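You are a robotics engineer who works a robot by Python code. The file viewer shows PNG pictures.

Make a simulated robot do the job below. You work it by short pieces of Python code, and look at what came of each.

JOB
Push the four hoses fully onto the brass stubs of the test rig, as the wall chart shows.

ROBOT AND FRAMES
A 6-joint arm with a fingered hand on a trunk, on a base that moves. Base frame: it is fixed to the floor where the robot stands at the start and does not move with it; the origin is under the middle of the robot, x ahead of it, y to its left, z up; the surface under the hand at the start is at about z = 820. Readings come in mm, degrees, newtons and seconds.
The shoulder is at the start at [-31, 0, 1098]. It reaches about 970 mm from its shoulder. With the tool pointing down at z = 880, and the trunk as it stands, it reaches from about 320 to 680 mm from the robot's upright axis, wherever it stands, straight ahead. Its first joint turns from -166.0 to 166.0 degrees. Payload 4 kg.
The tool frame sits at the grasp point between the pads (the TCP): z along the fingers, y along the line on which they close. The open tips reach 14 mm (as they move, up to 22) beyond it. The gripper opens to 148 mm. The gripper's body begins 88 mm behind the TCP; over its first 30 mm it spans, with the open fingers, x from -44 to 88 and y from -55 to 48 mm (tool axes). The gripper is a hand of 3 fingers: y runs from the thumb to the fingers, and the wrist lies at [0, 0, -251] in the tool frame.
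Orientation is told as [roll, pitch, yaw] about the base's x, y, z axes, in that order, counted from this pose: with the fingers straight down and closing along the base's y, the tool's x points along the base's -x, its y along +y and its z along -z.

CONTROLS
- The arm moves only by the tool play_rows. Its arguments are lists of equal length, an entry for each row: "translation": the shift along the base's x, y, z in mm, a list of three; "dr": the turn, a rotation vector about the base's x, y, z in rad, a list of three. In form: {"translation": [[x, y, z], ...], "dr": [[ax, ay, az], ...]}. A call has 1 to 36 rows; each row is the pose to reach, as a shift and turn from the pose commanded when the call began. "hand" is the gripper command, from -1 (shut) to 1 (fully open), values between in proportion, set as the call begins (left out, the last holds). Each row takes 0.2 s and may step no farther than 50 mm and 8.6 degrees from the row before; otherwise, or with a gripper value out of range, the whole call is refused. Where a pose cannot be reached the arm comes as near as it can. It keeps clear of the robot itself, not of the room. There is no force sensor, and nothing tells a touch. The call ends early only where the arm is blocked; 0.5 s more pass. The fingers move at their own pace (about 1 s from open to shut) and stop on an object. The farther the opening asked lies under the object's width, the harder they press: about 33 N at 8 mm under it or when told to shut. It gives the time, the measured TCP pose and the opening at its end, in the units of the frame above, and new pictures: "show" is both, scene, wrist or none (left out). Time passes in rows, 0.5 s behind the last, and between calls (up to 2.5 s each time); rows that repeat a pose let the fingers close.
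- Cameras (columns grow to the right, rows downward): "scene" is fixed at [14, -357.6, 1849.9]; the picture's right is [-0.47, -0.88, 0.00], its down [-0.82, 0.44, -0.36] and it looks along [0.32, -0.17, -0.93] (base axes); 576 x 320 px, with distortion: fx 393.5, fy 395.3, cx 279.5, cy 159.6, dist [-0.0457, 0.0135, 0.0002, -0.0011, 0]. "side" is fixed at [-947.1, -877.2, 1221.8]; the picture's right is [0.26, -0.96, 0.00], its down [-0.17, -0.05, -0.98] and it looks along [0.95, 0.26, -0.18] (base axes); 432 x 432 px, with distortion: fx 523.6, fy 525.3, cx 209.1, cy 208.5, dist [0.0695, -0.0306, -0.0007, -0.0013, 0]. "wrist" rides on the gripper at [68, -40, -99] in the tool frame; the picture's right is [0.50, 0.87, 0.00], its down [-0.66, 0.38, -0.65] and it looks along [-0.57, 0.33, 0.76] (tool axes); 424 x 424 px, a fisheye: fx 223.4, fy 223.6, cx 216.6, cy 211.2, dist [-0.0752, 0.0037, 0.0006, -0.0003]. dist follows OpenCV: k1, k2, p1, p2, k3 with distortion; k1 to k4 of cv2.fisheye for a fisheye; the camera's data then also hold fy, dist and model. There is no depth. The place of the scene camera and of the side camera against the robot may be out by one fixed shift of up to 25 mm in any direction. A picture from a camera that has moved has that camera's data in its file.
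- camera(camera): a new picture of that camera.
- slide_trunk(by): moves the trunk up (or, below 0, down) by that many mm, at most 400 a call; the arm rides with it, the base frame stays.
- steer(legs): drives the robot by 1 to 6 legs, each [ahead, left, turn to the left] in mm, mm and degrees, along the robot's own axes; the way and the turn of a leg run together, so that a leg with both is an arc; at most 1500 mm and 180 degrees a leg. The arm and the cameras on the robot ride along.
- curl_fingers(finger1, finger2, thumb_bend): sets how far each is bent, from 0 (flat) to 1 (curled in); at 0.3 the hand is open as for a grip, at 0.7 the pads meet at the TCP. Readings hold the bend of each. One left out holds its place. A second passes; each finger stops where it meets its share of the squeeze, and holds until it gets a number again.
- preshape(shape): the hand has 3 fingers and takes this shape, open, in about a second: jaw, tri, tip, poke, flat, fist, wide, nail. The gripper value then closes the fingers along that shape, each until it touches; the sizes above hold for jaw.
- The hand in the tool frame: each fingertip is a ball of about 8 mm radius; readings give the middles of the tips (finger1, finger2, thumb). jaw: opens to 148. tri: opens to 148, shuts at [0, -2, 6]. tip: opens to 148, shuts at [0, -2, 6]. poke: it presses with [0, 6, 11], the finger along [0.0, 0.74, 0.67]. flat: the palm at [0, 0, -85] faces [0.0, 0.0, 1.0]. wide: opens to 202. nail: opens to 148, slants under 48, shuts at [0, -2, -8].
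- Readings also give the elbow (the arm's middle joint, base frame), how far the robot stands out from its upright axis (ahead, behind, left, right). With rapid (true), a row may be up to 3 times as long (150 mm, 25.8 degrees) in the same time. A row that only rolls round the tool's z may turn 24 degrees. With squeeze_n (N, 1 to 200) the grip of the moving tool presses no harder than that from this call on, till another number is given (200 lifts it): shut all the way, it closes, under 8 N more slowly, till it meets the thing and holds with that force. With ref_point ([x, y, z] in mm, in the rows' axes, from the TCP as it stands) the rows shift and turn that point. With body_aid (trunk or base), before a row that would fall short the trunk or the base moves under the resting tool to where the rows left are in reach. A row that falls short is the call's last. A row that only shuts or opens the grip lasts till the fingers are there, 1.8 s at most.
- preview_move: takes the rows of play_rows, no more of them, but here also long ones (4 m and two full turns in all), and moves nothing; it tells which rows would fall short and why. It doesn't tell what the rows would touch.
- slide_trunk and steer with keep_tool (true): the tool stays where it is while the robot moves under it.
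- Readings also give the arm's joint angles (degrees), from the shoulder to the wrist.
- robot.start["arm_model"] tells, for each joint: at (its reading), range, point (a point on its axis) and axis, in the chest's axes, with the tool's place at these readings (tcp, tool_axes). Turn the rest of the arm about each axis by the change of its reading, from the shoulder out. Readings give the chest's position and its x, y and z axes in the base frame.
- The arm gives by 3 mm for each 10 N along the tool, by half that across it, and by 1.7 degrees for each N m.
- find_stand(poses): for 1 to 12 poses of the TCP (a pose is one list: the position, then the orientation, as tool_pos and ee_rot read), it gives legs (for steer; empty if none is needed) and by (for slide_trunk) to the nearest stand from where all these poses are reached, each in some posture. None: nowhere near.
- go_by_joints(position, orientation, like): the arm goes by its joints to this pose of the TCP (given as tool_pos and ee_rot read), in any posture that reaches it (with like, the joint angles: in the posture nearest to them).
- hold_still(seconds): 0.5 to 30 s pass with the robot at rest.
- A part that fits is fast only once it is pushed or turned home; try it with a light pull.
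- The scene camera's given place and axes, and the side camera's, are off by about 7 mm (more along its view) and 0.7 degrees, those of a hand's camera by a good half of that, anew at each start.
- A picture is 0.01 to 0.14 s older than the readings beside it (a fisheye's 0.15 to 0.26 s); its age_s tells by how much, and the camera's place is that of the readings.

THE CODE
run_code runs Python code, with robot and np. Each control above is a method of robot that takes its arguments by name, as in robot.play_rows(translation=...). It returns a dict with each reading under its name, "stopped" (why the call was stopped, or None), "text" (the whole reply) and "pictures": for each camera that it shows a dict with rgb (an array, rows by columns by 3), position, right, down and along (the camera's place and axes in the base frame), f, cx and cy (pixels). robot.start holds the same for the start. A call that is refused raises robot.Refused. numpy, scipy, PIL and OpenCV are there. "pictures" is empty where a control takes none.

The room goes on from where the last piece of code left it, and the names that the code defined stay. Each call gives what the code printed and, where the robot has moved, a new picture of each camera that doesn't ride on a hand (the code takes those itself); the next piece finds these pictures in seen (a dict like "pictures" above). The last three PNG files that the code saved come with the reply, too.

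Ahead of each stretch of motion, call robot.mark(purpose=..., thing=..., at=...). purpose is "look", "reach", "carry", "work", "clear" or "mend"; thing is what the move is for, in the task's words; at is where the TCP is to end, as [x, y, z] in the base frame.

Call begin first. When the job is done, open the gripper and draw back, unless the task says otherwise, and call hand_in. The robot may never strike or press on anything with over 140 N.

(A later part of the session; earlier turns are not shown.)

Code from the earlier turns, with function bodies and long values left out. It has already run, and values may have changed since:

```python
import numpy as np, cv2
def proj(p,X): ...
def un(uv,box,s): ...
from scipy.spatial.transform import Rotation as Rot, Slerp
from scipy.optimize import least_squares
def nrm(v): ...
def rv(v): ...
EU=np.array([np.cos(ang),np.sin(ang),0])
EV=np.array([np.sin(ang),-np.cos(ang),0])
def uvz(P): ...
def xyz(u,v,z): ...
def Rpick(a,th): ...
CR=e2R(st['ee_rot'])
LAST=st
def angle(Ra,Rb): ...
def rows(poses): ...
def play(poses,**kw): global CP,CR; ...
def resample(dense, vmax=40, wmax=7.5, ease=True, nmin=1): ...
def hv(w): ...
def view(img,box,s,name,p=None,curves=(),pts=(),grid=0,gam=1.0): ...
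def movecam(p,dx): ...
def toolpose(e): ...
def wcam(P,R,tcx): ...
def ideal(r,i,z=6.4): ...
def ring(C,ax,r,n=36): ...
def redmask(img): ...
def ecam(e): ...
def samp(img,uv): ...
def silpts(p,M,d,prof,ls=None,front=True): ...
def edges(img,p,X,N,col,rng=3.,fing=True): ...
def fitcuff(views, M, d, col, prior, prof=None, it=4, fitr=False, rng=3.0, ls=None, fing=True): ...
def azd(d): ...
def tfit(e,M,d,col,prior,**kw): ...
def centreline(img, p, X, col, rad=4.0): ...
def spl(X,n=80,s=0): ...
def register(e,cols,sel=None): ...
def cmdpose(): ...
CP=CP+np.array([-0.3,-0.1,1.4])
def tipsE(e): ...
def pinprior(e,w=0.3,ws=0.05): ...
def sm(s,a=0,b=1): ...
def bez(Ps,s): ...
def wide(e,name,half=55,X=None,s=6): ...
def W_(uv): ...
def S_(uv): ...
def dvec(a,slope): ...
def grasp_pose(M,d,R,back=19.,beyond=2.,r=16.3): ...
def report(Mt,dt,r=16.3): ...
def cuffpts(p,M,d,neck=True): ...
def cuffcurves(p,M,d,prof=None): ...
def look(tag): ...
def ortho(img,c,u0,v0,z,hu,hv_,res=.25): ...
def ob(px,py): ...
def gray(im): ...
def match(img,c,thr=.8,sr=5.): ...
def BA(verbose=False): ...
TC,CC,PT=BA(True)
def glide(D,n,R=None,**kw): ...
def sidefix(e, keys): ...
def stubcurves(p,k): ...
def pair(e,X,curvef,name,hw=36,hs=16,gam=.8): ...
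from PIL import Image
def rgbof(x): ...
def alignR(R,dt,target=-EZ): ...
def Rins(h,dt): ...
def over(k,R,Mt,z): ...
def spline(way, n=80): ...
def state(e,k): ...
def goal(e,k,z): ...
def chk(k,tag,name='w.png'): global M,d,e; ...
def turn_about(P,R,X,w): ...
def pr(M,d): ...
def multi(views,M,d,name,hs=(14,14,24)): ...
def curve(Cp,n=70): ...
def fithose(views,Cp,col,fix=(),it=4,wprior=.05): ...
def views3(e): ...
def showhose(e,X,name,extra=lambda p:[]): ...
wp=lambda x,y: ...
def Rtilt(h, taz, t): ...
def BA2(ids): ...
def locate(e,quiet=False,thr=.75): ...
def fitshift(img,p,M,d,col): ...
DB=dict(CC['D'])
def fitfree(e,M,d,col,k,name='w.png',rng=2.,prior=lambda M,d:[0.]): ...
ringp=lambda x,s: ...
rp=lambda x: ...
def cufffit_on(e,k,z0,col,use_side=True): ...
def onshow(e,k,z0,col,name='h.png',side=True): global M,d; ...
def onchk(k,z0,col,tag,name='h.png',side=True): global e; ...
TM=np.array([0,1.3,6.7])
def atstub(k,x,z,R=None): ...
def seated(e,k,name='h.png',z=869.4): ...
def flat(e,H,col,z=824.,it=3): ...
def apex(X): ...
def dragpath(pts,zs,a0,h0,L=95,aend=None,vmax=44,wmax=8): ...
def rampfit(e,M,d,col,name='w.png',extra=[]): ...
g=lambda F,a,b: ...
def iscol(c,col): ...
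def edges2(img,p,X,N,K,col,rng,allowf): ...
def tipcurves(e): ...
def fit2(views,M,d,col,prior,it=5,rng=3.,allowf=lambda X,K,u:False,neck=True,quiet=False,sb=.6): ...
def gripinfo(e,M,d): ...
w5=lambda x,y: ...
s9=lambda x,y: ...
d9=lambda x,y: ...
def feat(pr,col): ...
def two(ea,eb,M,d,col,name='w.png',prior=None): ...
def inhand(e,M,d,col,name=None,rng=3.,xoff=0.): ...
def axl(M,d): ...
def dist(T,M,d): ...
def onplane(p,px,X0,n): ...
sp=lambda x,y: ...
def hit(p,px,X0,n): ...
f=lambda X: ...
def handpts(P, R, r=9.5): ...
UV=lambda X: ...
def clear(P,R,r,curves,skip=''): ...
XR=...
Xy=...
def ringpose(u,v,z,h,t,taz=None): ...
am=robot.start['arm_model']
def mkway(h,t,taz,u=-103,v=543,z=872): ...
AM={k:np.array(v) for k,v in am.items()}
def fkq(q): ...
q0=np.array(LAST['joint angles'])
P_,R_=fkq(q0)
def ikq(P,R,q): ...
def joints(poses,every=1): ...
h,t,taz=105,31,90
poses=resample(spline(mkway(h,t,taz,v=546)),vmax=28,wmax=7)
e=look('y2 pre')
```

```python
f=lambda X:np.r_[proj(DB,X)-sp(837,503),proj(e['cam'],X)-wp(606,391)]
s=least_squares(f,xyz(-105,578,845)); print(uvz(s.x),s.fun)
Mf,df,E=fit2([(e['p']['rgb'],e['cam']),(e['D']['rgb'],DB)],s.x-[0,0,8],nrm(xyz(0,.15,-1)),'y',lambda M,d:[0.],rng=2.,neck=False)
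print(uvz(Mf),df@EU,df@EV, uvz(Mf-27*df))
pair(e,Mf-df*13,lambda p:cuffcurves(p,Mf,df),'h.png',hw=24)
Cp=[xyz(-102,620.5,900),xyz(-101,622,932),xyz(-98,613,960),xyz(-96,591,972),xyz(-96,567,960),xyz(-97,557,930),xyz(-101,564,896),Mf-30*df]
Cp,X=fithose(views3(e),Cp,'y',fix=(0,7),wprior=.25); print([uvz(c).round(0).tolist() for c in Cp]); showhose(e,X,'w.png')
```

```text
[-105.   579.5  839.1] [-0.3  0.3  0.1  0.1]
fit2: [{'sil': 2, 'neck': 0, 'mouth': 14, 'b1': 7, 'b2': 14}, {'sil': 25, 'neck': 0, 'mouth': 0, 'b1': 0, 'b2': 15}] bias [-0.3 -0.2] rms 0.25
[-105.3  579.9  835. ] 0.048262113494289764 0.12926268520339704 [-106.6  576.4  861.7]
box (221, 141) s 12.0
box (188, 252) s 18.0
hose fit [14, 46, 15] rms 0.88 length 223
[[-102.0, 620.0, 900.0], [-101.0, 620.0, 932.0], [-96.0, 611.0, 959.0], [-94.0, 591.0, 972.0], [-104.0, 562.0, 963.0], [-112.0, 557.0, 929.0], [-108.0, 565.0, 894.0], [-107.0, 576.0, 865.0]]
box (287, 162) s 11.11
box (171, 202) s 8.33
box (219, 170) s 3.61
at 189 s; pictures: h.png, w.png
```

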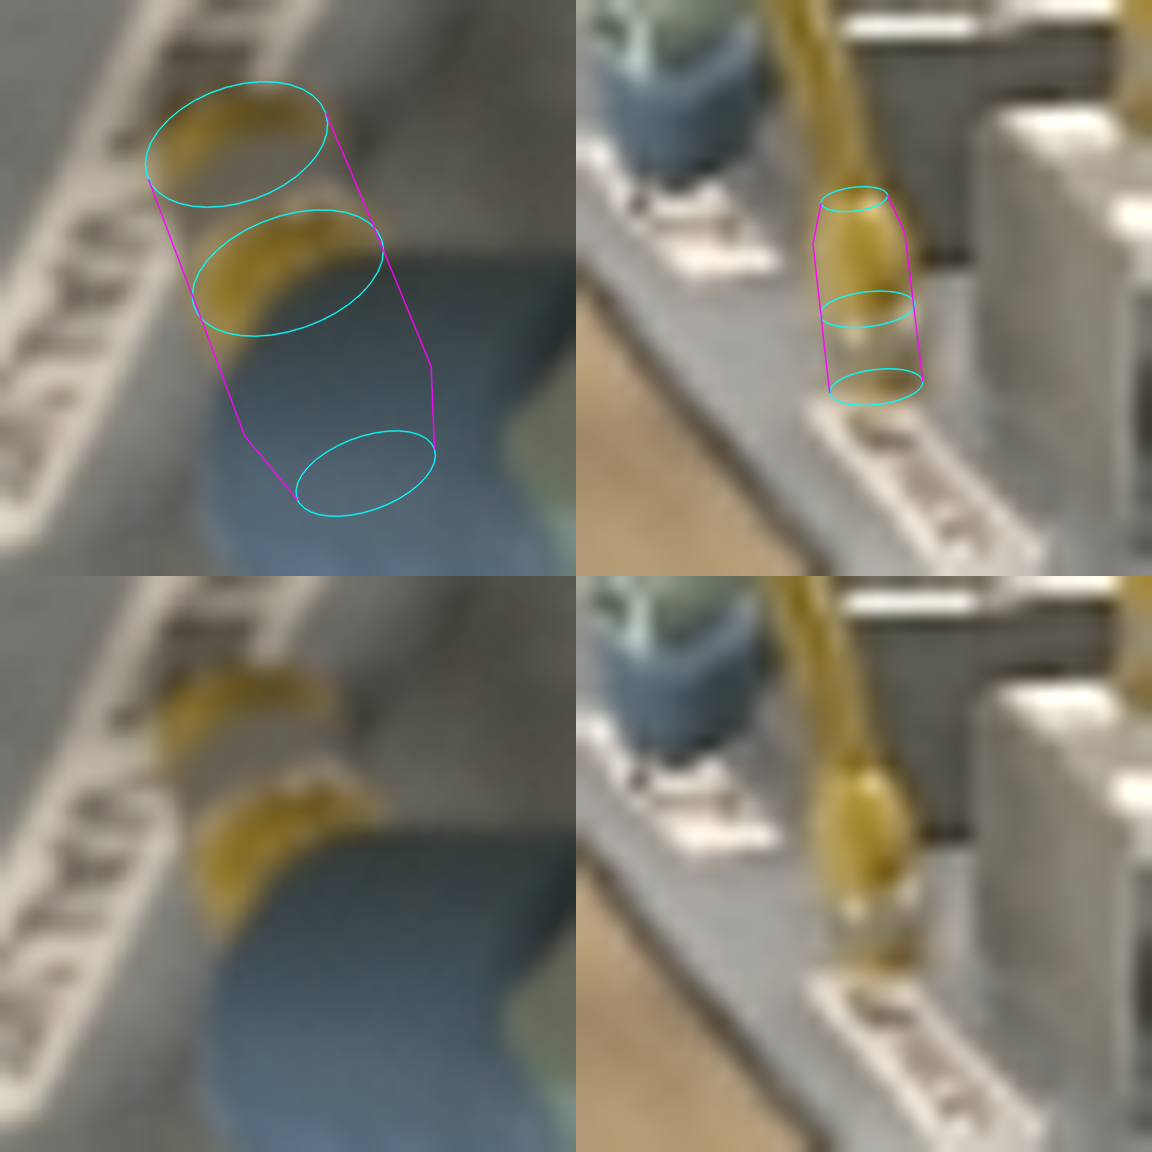

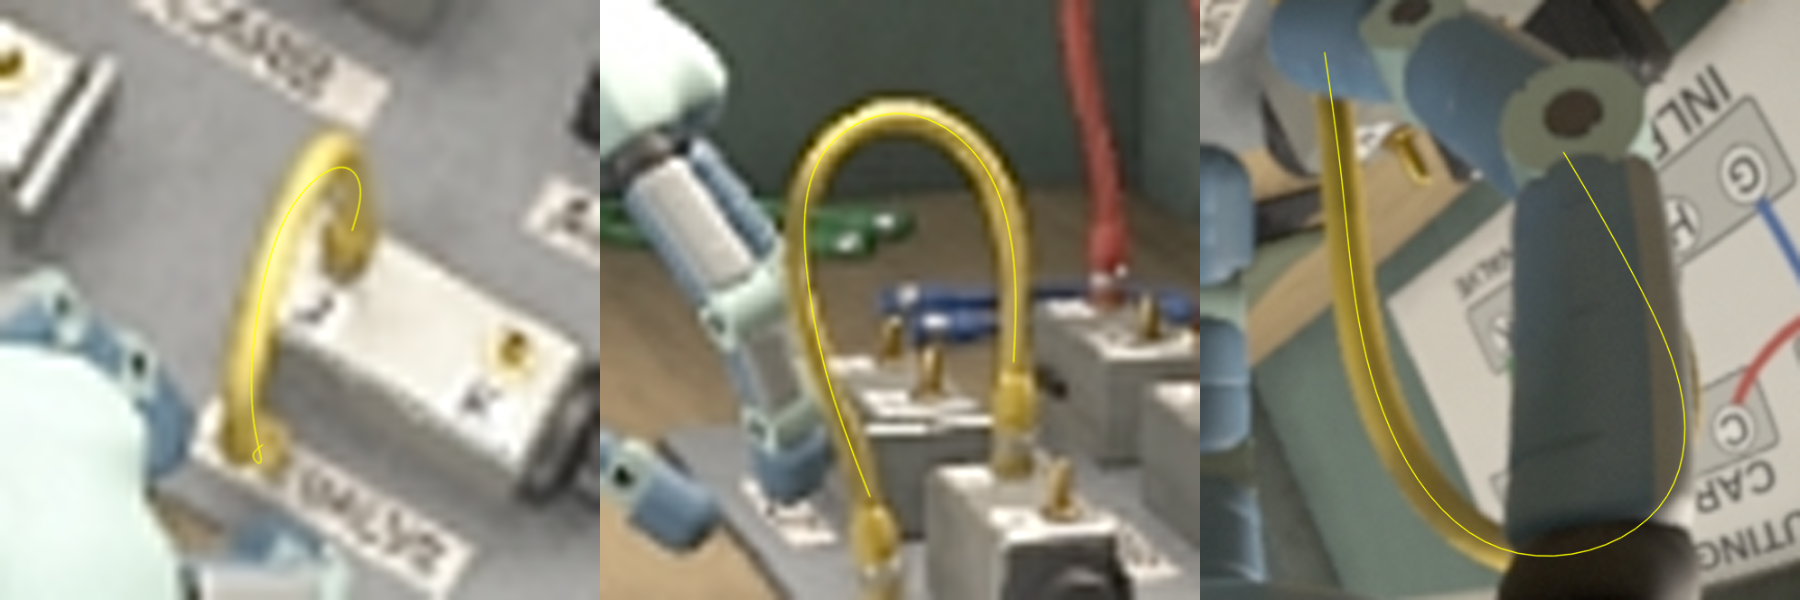

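```python
Xy=curve([xyz(-102,620.5,870)]+list(Cp)+[Mf])
way=[(CP,CR),ringpose(-104.6,561,866.5,107,31,90),ringpose(-106.3,574.8,863.0,109,31,90)]
poses=resample(spline(way),vmax=11,wmax=7)
for P,R in poses: print(uvz(P+R@TM).round(1),clear(P,R,18,{'y':Xy},'J'))
robot.mark(purpose='reach',thing='free end of the yellow hose',at=poses[-1][0].tolist())
r=play(poses+[poses[-1]],hand=hv(20))
e=look('y2 at'); locate(e)
print('tips',[(uvz(t)).round(1).tolist() for t in e['P']+e['tips']@e['R'].T])
pair(e,Mf-df*20,lambda p:cuffcurves(p,Mf,df),'h.png',hw=36)
```

```text
[-103.3  549.1  870.8] {'y': (10, 'f10'), 'rig': (26, 'th0', 'plate')}
[-104.   555.7  868.3] {'y': (6, 'f10'), 'rig': (22, 'f10', 'valve')}
[-105.   564.7  865.4] {'y': (4, 'f10'), 'rig': (13, 'f10', 'valve')}
[-105.9  571.6  863.7] {'y': (1, 'palm'), 'rig': (7, 'f10', 'valve')}
[-106.3  574.8  863. ] {'y': (-2, 'palm'), 'rig': (3, 'f10', 'valve')}
t=189.9 stop=None pos=[ 207.  -543.6  866.9] err=[ 1.5 -1.  -1.2] rot_err=[ 0.  -0.1 -0.1] q=[ 60.1  35.5   0.  109.8 -66.5   8.9  77.5] w=20.2 bend=[0.65, 0.65, 0.65] tips=[[14.9, 9.5, 5.6], [-15.1, 9.2, 6.6], [0.3, -18.0, 5.6]] chest=[-60.1, 0.1, 1102.9]
snap 98 y2 at cam in tool [ 67.1 -41.2 -99.3]
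locate ['tC', 'tD', 'tF', 'tH', 'l4'] shift [-1.67, 0.95, 1.72, -0.03, -0.02, -0.12] res 0.15 vs cmd [-0.1 -2.1  0.3]
tips [[-93.1, 583.0, 865.7], [-121.9, 575.6, 869.7], [-103.0, 555.6, 854.7]]
box (186, 147) s 8.0
box (187, 249) s 18.0
at 190 s; pictures: scene, side, h.png
```

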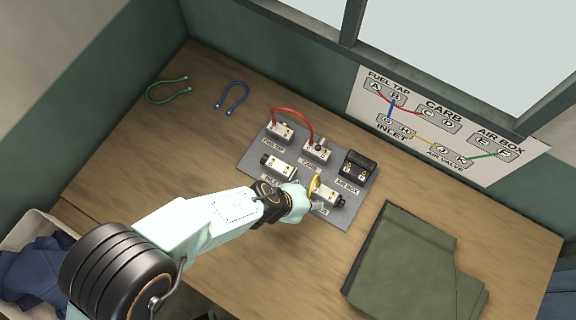

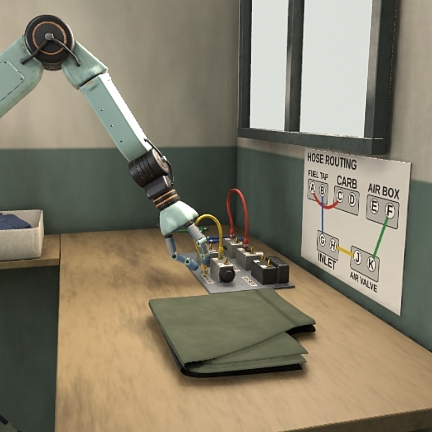

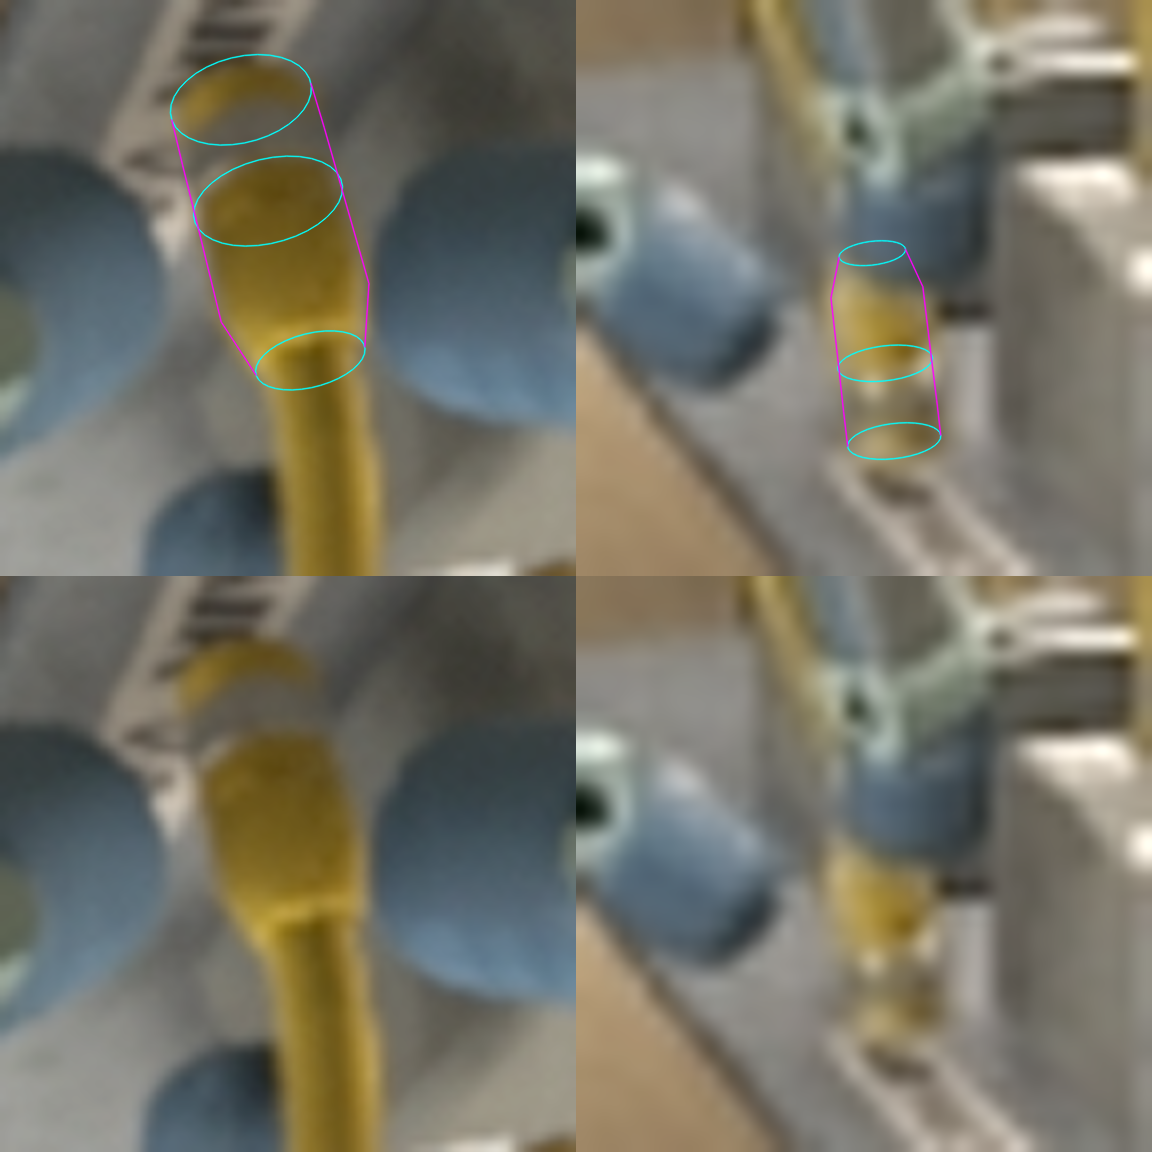

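```python
P1=CP+xyz(-.5,3.2,0)
r=play([(P1,CR)]*2,hand=hv(13))
r=play([(CP,CR)]*2,hand=-1)
e=look('y2 grip'); locate(e)
print('tips',[(uvz(t)).round(1).tolist() for t in e['P']+e['tips']@e['R'].T])
M,d=fitfree(e,Mf,df,'y','H')
Image.fromarray(e['p']['rgb']).resize((1060,1060),Image.BICUBIC).save('full.png')
```

```text
t=190.8 stop=None pos=[ 207.8 -545.1  866.1] err=[ 1.1  0.5 -2. ] rot_err=[ 0.  -0.1 -0.1] q=[ 60.2  35.7   0.  109.2 -64.2   8.9  75.1] w=17.1 bend=[0.7, 0.71, 0.66] tips=[[8.3, 4.2, 3.0], [-9.2, 4.3, 3.2], [-0.2, -10.5, 2.8]] chest=[-60.1, 0.2, 1102.9]
t=191.7 stop=None pos=[ 207.9 -545.1  866.2] err=[ 1.2  0.5 -1.9] rot_err=[ 0.  -0.1 -0.1] q=[ 60.2  35.6   0.  109.2 -64.3   8.9  75.1] w=12.8 bend=[0.7, 0.7, 0.67] tips=[[8.5, 4.0, 4.3], [-9.2, 4.3, 3.2], [-0.1, -11.0, 3.9]] chest=[-60.1, 0.2, 1102.9]
snap 99 y2 grip cam in tool [  67.5  -38.4 -100.2]
locate ['tC', 'tD', 'tH', 'l4'] shift [-0.31, -0.69, 1.16, -0.05, -0.03, 0.07] res 0.14 vs cmd [ 0.7 -0.2  0.5]
tips [[-97.7, 581.2, 865.5], [-114.4, 576.6, 869.5], [-103.7, 566.0, 859.9]]
fit2: [{'sil': 2, 'neck': 0, 'mouth': 11, 'b1': 7, 'b2': 14}, {'sil': 16, 'neck': 0, 'mouth': 4, 'b1': 3, 'b2': 15}] bias [-0.3 -0.1] rms 0.41
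mouth-stub [-96.9 -34.3 -45.1] z 836.6 lean of top (u,v) deg [  8.2 -22.7]
at 192 s; pictures: scene, side, w.png, full.png
```

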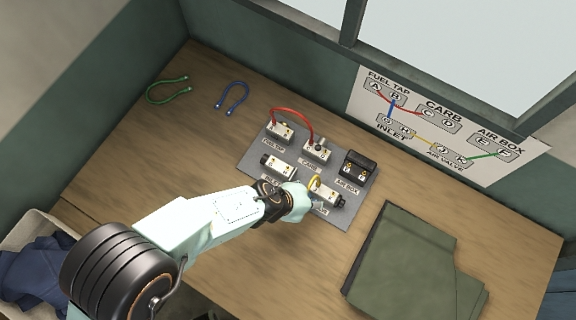

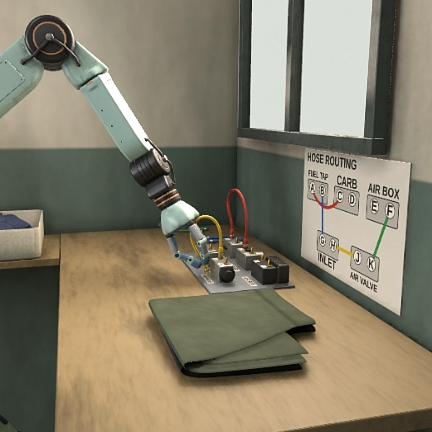

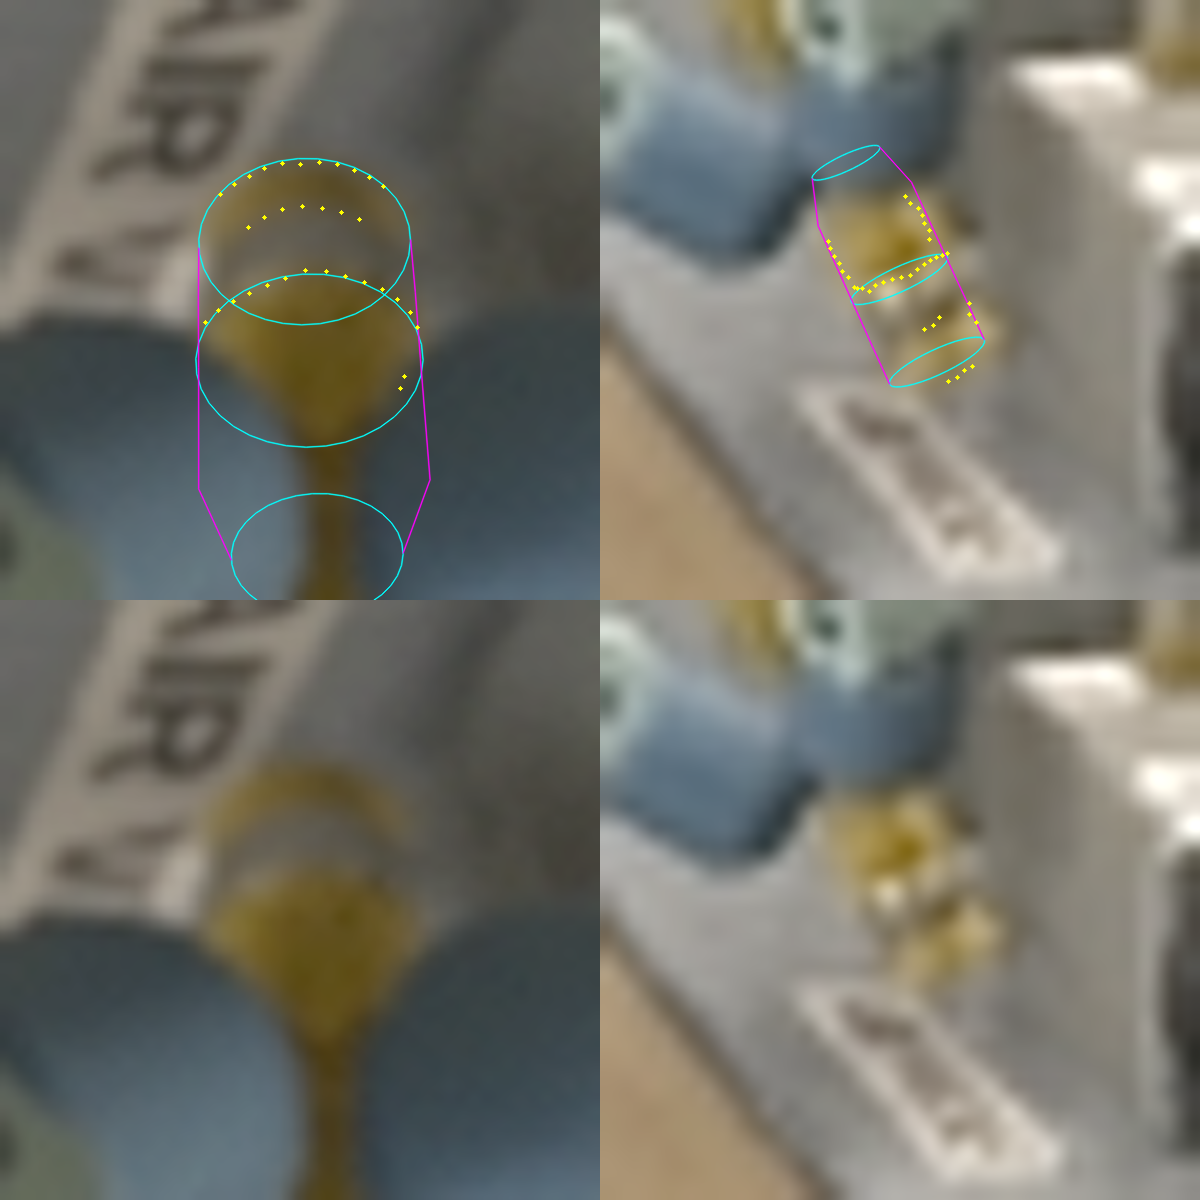

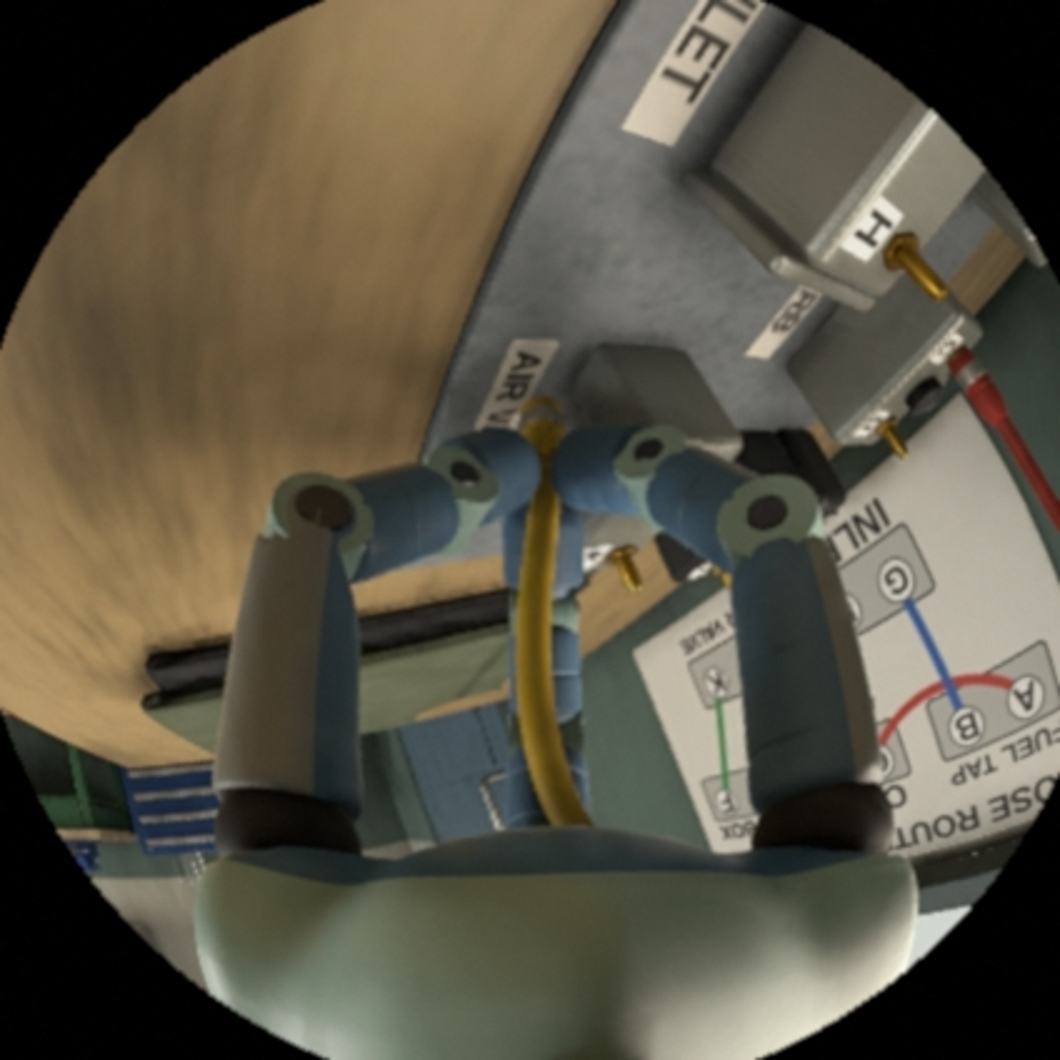

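```python
Mt=e['R'].T@(M-e['P']); dt=e['R'].T@d; print(Mt.round(1),dt.round(3)); 
Mt,dt=inhand(e,Mt,dt,'y',name='h.png',xoff=0.)
RH=alignR(Rpick(34,0),dt); print('tilt',np.degrees(np.arccos(-RH[2,2])))
PH=over('H',RH,Mt,894)
sl=Slerp([0,1],Rot.from_matrix([CR,RH])); Rf=lambda f:sl(f).as_matrix()
def rp(u,v,z,R): return (xyz(u,v,z)-R@TM,R)
way=[(CP,CR),rp(-101,566,880,Rf(.1)),rp(-76,560,905,Rf(.38)),rp(-38,582,925,Rf(.72)),(PH,RH)]
poses=resample(spline(way),vmax=25,wmax=7.5)
for P,R in poses: print(uvz(P+R@Mt).round(0),clear(P,R,9.5,{'r':XR},'J'))
print(joints(poses).round(0).astype(int).tolist())
tt,dd=rows(poses); print(robot.preview_move(translation=tt,dr=dd)['text'])
```

```text
[ 3.4 -3.8 34.5] [ 0.1 -0.1  1. ]
fit2: [{'sil': 1, 'neck': 0, 'mouth': 11, 'b1': 7, 'b2': 14}] bias [-0.] rms 0.35
mouth [2.5, -3.3, 35.9] phi 5.7 side 4.9 back 32.9 beyond 4.2 x -0.0| thumb back 31.2 dist 10.8
tilt 7.498174280289032
[-110.  583.  840.] {'r': (121, 'f12'), 'rig': (10, 'f10', 'valve')}
[-106.  575.  852.] {'r': (124, 'f12'), 'rig': (20, 'f10', 'valve')}
[-100.  569.  859.] {'r': (122, 'f12'), 'rig': (28, 'f10', 'valve')}
[-92. 566. 867.] {'r': (119, 'f12'), 'rig': (34, 'f10', 'valve')}
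[-82. 565. 875.] {'r': (114, 'f12'), 'rig': (41, 'f10', 'valve')}
[-71. 566. 882.] {'r': (108, 'f12'), 'rig': (48, 'f10', 'valve')}
[-60. 570. 888.] {'r': (99, 'f12'), 'rig': (54, 'f10', 'inlet')}
[-49. 576. 892.] {'r': (85, 'cam'), 'rig': (52, 'th0', 'inlet')}
[-39. 584. 895.] {'r': (65, 'cam'), 'rig': (48, 'f10', 'H')}
[-29. 595. 897.] {'r': (43, 'cam'), 'rig': (42, 'f10', 'H')}
[-21. 607. 896.] {'r': (20, 'cam'), 'rig': (36, 'th0', 'H')}
[-15. 616. 895.] {'r': (4, 'cam'), 'rig': (33, 'th0', 'H')}
[-13. 621. 894.] {'r': (-4, 'cam'), 'rig': (32, 'th0', 'H')}
[[60, 35, 109, -56, 10, 69], [59, 33, 109, -43, 14, 61], [59, 32, 107, -33, 19, 58], [58, 32, 104, -26, 25, 58], [57, 32, 101, -21, 31, 60], [56, 33, 97, -17, 36, 63], [56, 34, 92, -13, 42, 67], [56, 36, 87, -10, 48, 70], [56, 38, 82, -7, 54, 74], [56, 42, 75, -4, 59, 79], [56, 45, 68, -1, 65, 83], [57, 48, 62, 1, 69, 87], [57, 50, 59, 2, 71, 89]]
every row is in reach
fingertips at the last pose, as now bent (base frame): [[312.0, -548.0, 925.0], [302.0, -533.0, 928.0], [320.0, -532.0, 925.0]]
at 192 s; pictures: scene, side, h.png
```

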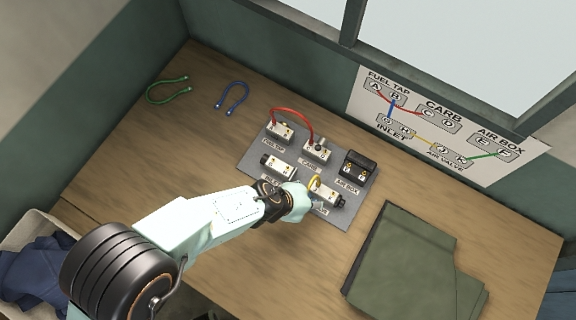

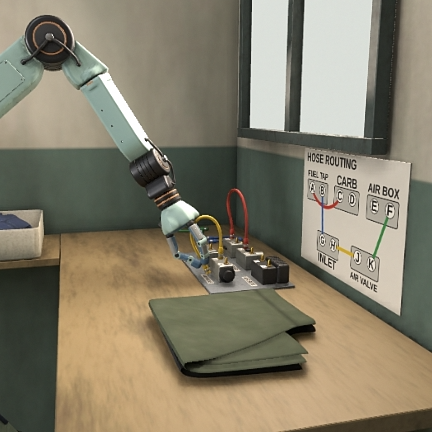

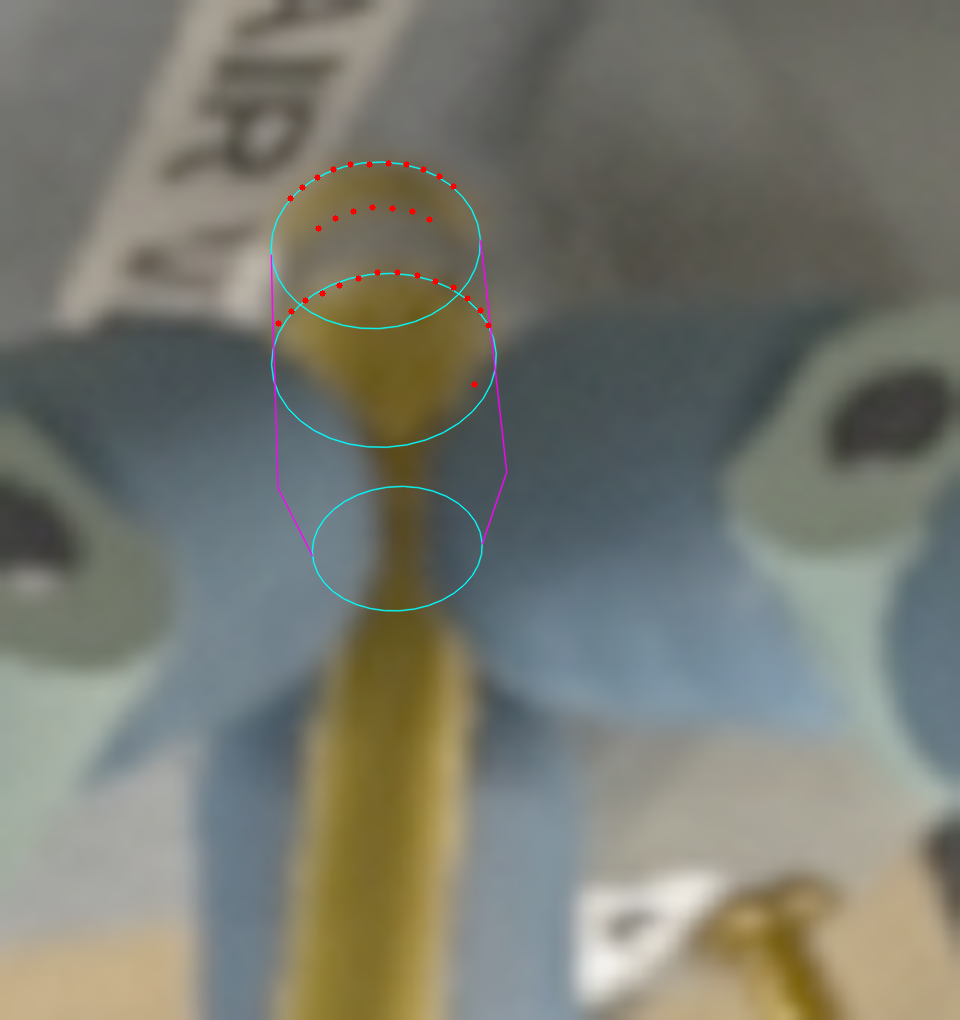

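```python
RH=alignR(Rpick(56,0),dt); PH=over('H',RH,Mt,895)
sl=Slerp([0,1],Rot.from_matrix([CR,RH]))
way=[(CP,CR),rp(-101,566,882,Rf(.1)),rp(-76,560,908,Rf(.38)),rp(-38,582,928,Rf(.72)),(PH,RH)]
poses=resample(spline(way),vmax=25,wmax=7.5)
print([clear(P,R,9.5,{'r':XR},'J')['r'] for P,R in poses[-3:]], clear(PH-[0,0,35],RH,9.5,{'r':XR},'JH'))
tt,dd=rows(poses); txt=robot.preview_move(translation=tt,dr=dd)['text']; print(txt)
assert txt.startswith('every') and clear(PH-[0,0,35],RH,9.5,{'r':XR},'JH')['r'][0]>8
robot.mark(purpose='carry',thing='free end of the yellow hose to stub H',at=PH.tolist())
r=play(poses+[poses[-1]]*2)
e=look('y2 hover'); locate(e); M,d=state(e,'H')
M,d=fitfree(e,M,d,'y','H')
wide(e,'wd.png',45,PT['H']+[0,0,20],7)
Image.fromarray(e['p']['rgb']).resize((1060,1060),Image.BICUBIC).save('full.png')
```

```text
[(57, 'cam'), (34, 'cam'), (23, 'cam')] {'r': (20, 'cam'), 'rig': (12, 'th0', 'cH')}
every row is in reach
fingertips at the last pose, as now bent (base frame): [[316.0, -547.0, 926.0], [301.0, -537.0, 929.0], [317.0, -529.0, 926.0]]
t=194.6 stop=None pos=[ 310.3 -539.6  931.6] err=[-0.4 -1.3  0.5] rot_err=[-0.2 -0.   0.3] q=[56.1 47.4  0.  63.3  0.2 66.6 67.7] w=8.5 bend=[0.7, 0.7, 0.68] tips=[[8.8, 3.4, 5.4], [-8.5, 4.0, 4.1], [0.1, -10.2, 5.5]] chest=[-60.1, 0.2, 1102.9]
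snap 100 y2 hover cam in tool [ 68.6 -40.9 -99.7]
locate ['tB', 'tC', 'tD', 'tE', 'tF', 'tG', 'tH', 'tJ', 'l1', 'l2', 'l3', 'l4'] shift [-0.56, -0.1, -0.45, -0.05, 0.16, -0.03] res 0.53 vs cmd [-0.8 -0.5  0.3]
mouth-stub [-0.96, -0.4, 13.62] z 895.3 dir [-0.005, 0.003, -1.0]
fit2: [{'sil': 3, 'neck': 0, 'mouth': 0, 'b1': 1, 'b2': 7}, {'sil': 11, 'neck': 0, 'mouth': 0, 'b1': 0, 'b2': 15}] bias [0.3 0.6] rms 0.64
mouth-stub [-7.5  4.  14.6] z 896.3 lean of top (u,v) deg [ 16.2 -11.1]
S box (242, 119) s 7
D box (165, 191) s 7
at 196 s; pictures: scene, side, w.png, wd.png, full.png
```

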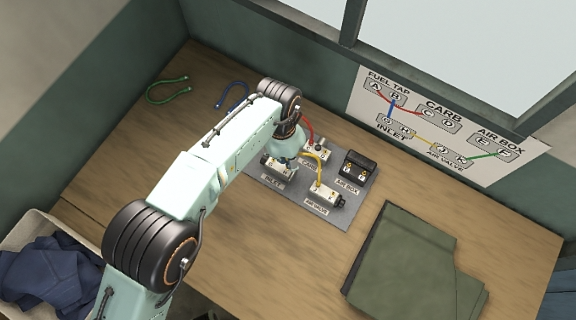

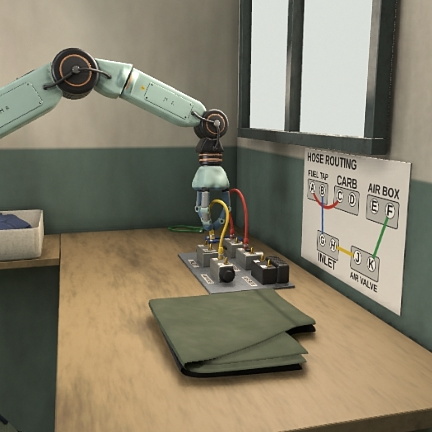

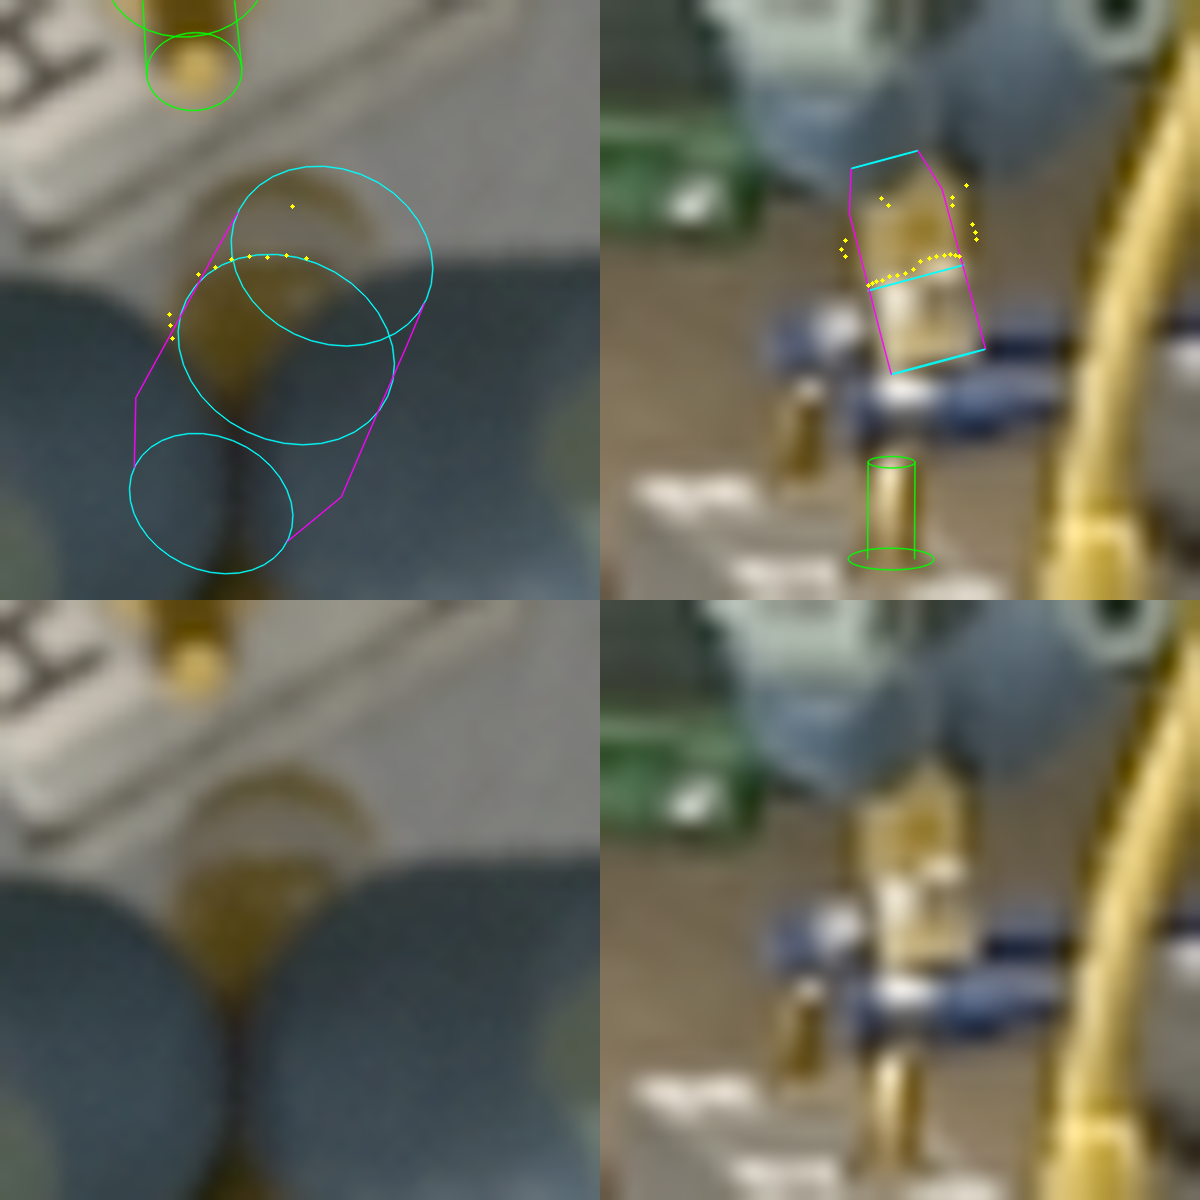

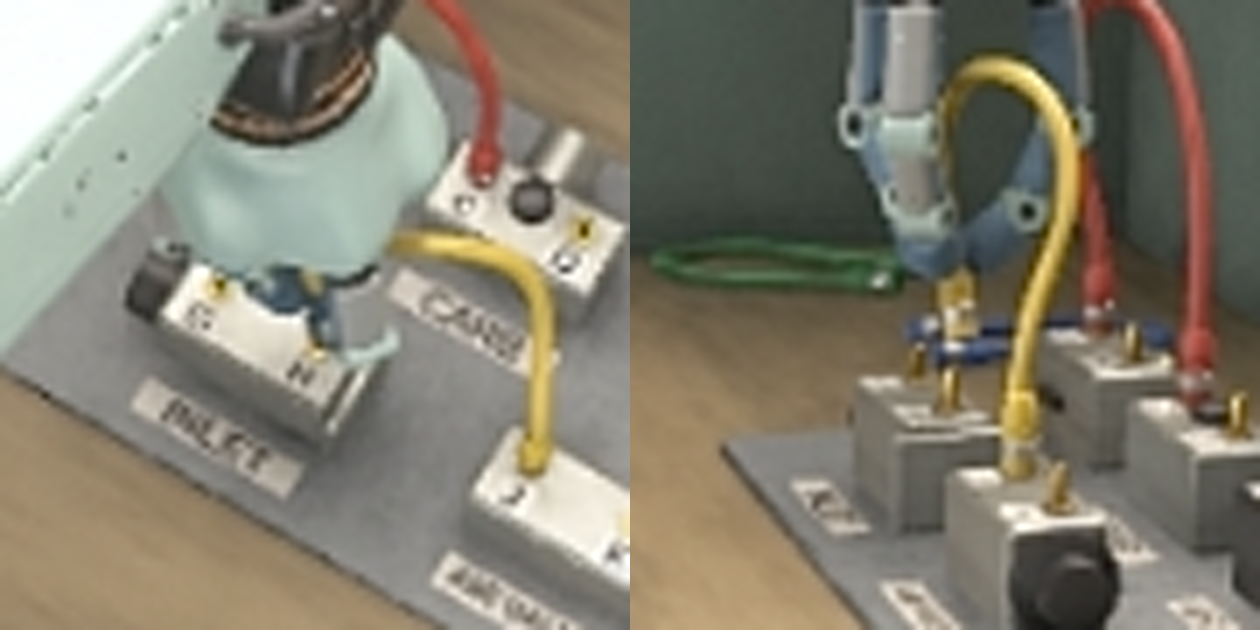

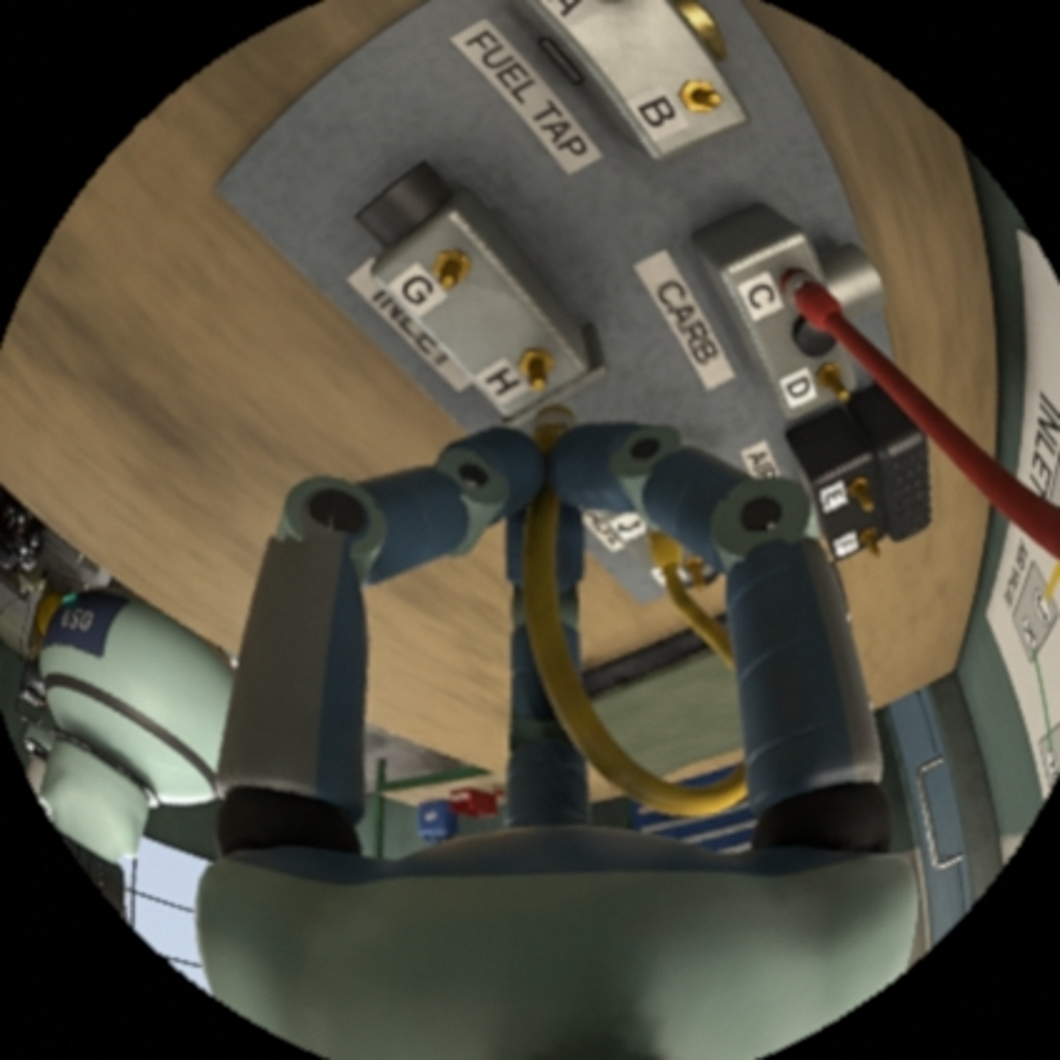

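```python
M0,d0=state(e,'H')
uw=proj(e['cam'],(lambda: M)()-6*d); bw=(int(uw[0])-25,int(uw[1])-25)
us=proj(CC['D'],M-6*d); bs=(int(us[0])-15,int(us[1])-15)
pw=un((279,254),bw,12); ps=un((928-600,360),bs,20)
f=lambda X:np.r_[proj(DB,X)-ps,(proj(e['cam'],X)-pw)]
s=least_squares(f,M0); print(uvz(s.x)-uvz(PT['H']),s.fun)
def ringc(e):
    t=e['tips']; return e['P']+e['R']@np.array([(t[0,0]+t[1,0])/2*.5+t[2,0]*.5,((t[0,1]+t[1,1])+t[2,1])/3,t[:,2].mean()])
RC=ringc(e); print(uvz(RC)-uvz(PT['H']))
def ringprior(RC,w=1.): 
    def pr(M,d):
        q=RC-M; return list((q-d*(q@d))/w)*2
    return pr
M,d=fitfree(e,s.x,nrm(s.x-RC),'y','H',rng=1.3,prior=ringprior(RC,.7)); print((RC-M)@d)
```

```text
mouth-stub [-0.96, -0.4, 13.62] z 895.3 dir [-0.005, 0.003, -1.0]
[-6.2  1.4 13.6] [-0.7 -0.1  0.2 -0.1]
[-0.  -0.5 44.7]
fit2: [{'sil': 1, 'neck': 0, 'mouth': 0, 'b1': 1, 'b2': 9}, {'sil': 11, 'neck': 0, 'mouth': 0, 'b1': 0, 'b2': 15}] bias [-0.2  0.7] rms 0.74
mouth-stub [-6.1  3.2 14.6] z 896.3 lean of top (u,v) deg [11.3 -7. ]
-30.91480655847355
at 196 s; pictures: w.png
```

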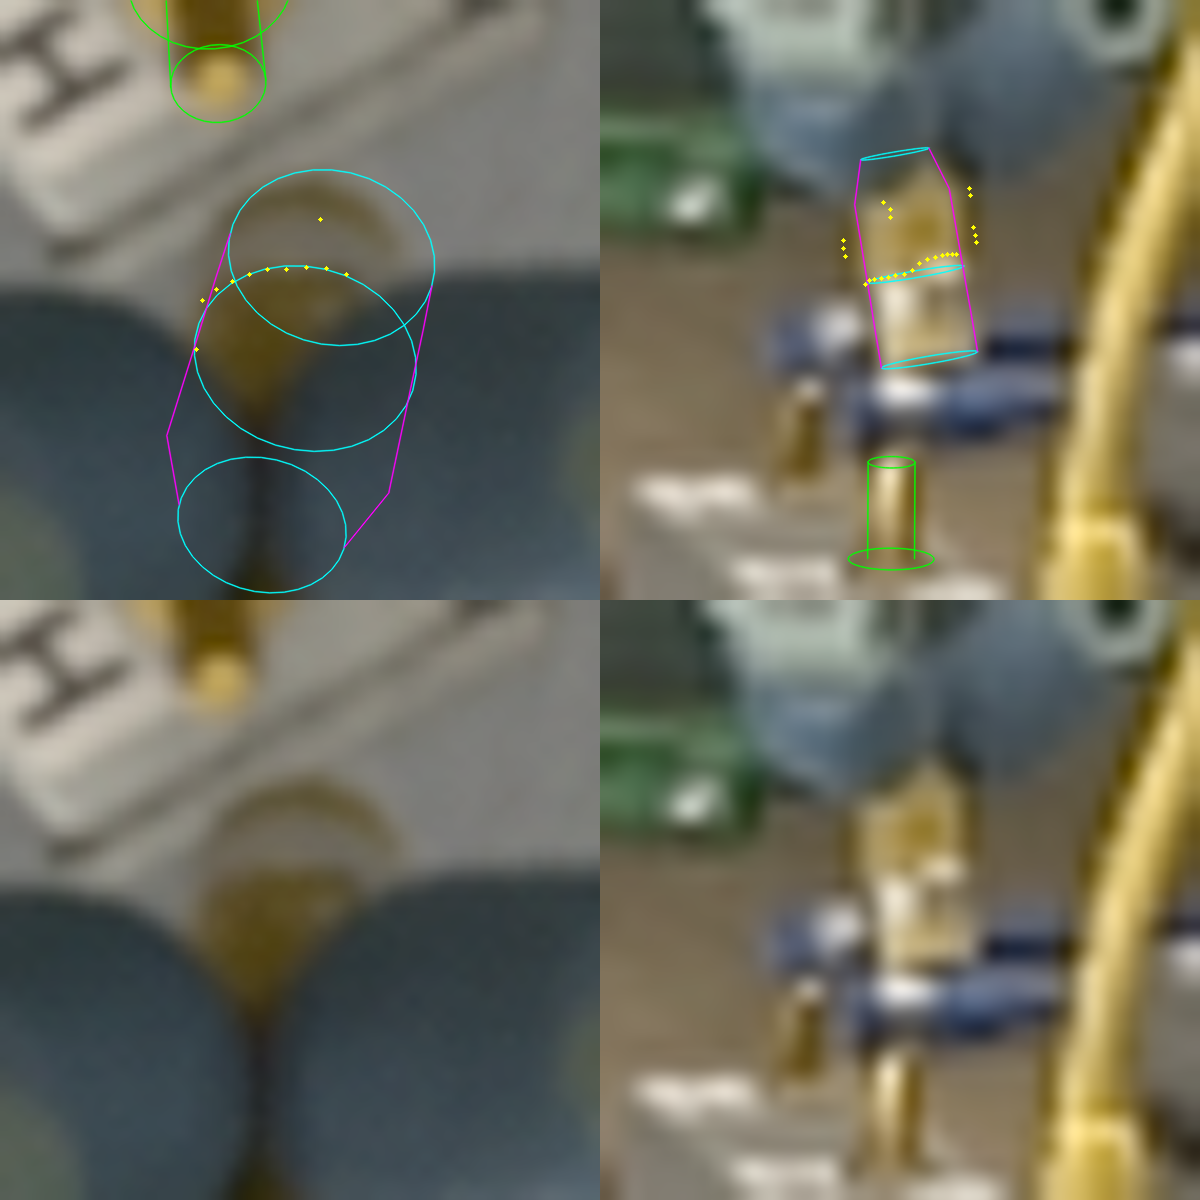

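```python
M=PT['H']+xyz(-6.2,1.6,13.8); d=nrm(M-RC)
Mt=e['R'].T@(M-e['P']); dt=e['R'].T@d
D=goal(e,'H',886.5)
robot.mark(purpose='work',thing='yellow hose onto stub H',at=(CP+D).tolist())
P0=CP.copy()
r=play([(P0+D*f,CR) for f in (.4,.85,1,1,1)])
chk('H','y2 near')
def zoomw(e,X,curvef,name='h.png',h=20,gam=.7):
    global BW,BS
    u=proj(e['cam'],X); BW=(int(u[0])-h,int(u[1])-h,int(u[0])+h,int(u[1])+h); s=600//(2*h)
    img=e['p']['rgb'].astype(float); c=img[BW[1]:BW[3],BW[0]:BW[2]]; lo,hi=np.percentile(c,1),np.percentile(c,99.5)
    im=np.clip((img-lo)/(hi-lo)*255,0,255).astype(np.uint8)
    a=view(im,BW,s,None,e['cam'],curvef(e['cam']),gam=gam); b=view(im,BW,s,None,gam=gam)
    u=proj(DB,X); BS=(int(u[0])-10,int(u[1])-10,int(u[0])+10,int(u[1])+10)
    a2=view(e['D']['rgb'],BS,30,None,DB,curvef(DB),gam=.8); b2=view(e['D']['rgb'],BS,30,None,gam=.8)
    Image.fromarray(np.vstack([np.hstack([a,a2]),np.hstack([b,b2])])).save(name); print('BW',BW,'s',s,'BS',BS,'s 30')
zoomw(e,M,lambda p:cuffcurves(p,M,d)+stubcurves(p,'H'))
```

```text
t=196.6 stop=None pos=[ 315.8 -534.2  921.3] err=[ 0.7 -0.5 -0.8] rot_err=[-0.2 -0.   0.4] q=[55.3 47.9  0.  64.1  0.1 65.4 68.5] w=8.2 bend=[0.7, 0.7, 0.68] tips=[[8.9, 4.7, 3.8], [-8.4, 4.2, 3.7], [0.1, -10.2, 5.5]] chest=[-60.1, 0.2, 1102.9]
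snap 101 y2 near cam in tool [ 67.4 -39.5 -99.6]
locate ['tB', 'tC', 'tD', 'tE', 'tF', 'tG', 'tJ', 'l1', 'l2', 'l3', 'l4'] shift [-0.4, -0.37, -0.14, -0.11, 0.22, -0.1] res 0.48 vs cmd [-0.1 -0.7 -1. ]
toolpose vs cmd [ 0.4  0.3 -0.8]
mouth-stub [0.69, -0.19, 3.51] z 885.2 dir [-0.195, 0.065, -0.979]
box (187, 130) s 8.0
box (194, 228) s 18.0
BW (202, 148, 242, 188) s 15 BS (199, 231, 219, 251) s 30
at 197 s; pictures: scene, side, w.png, h.png
```

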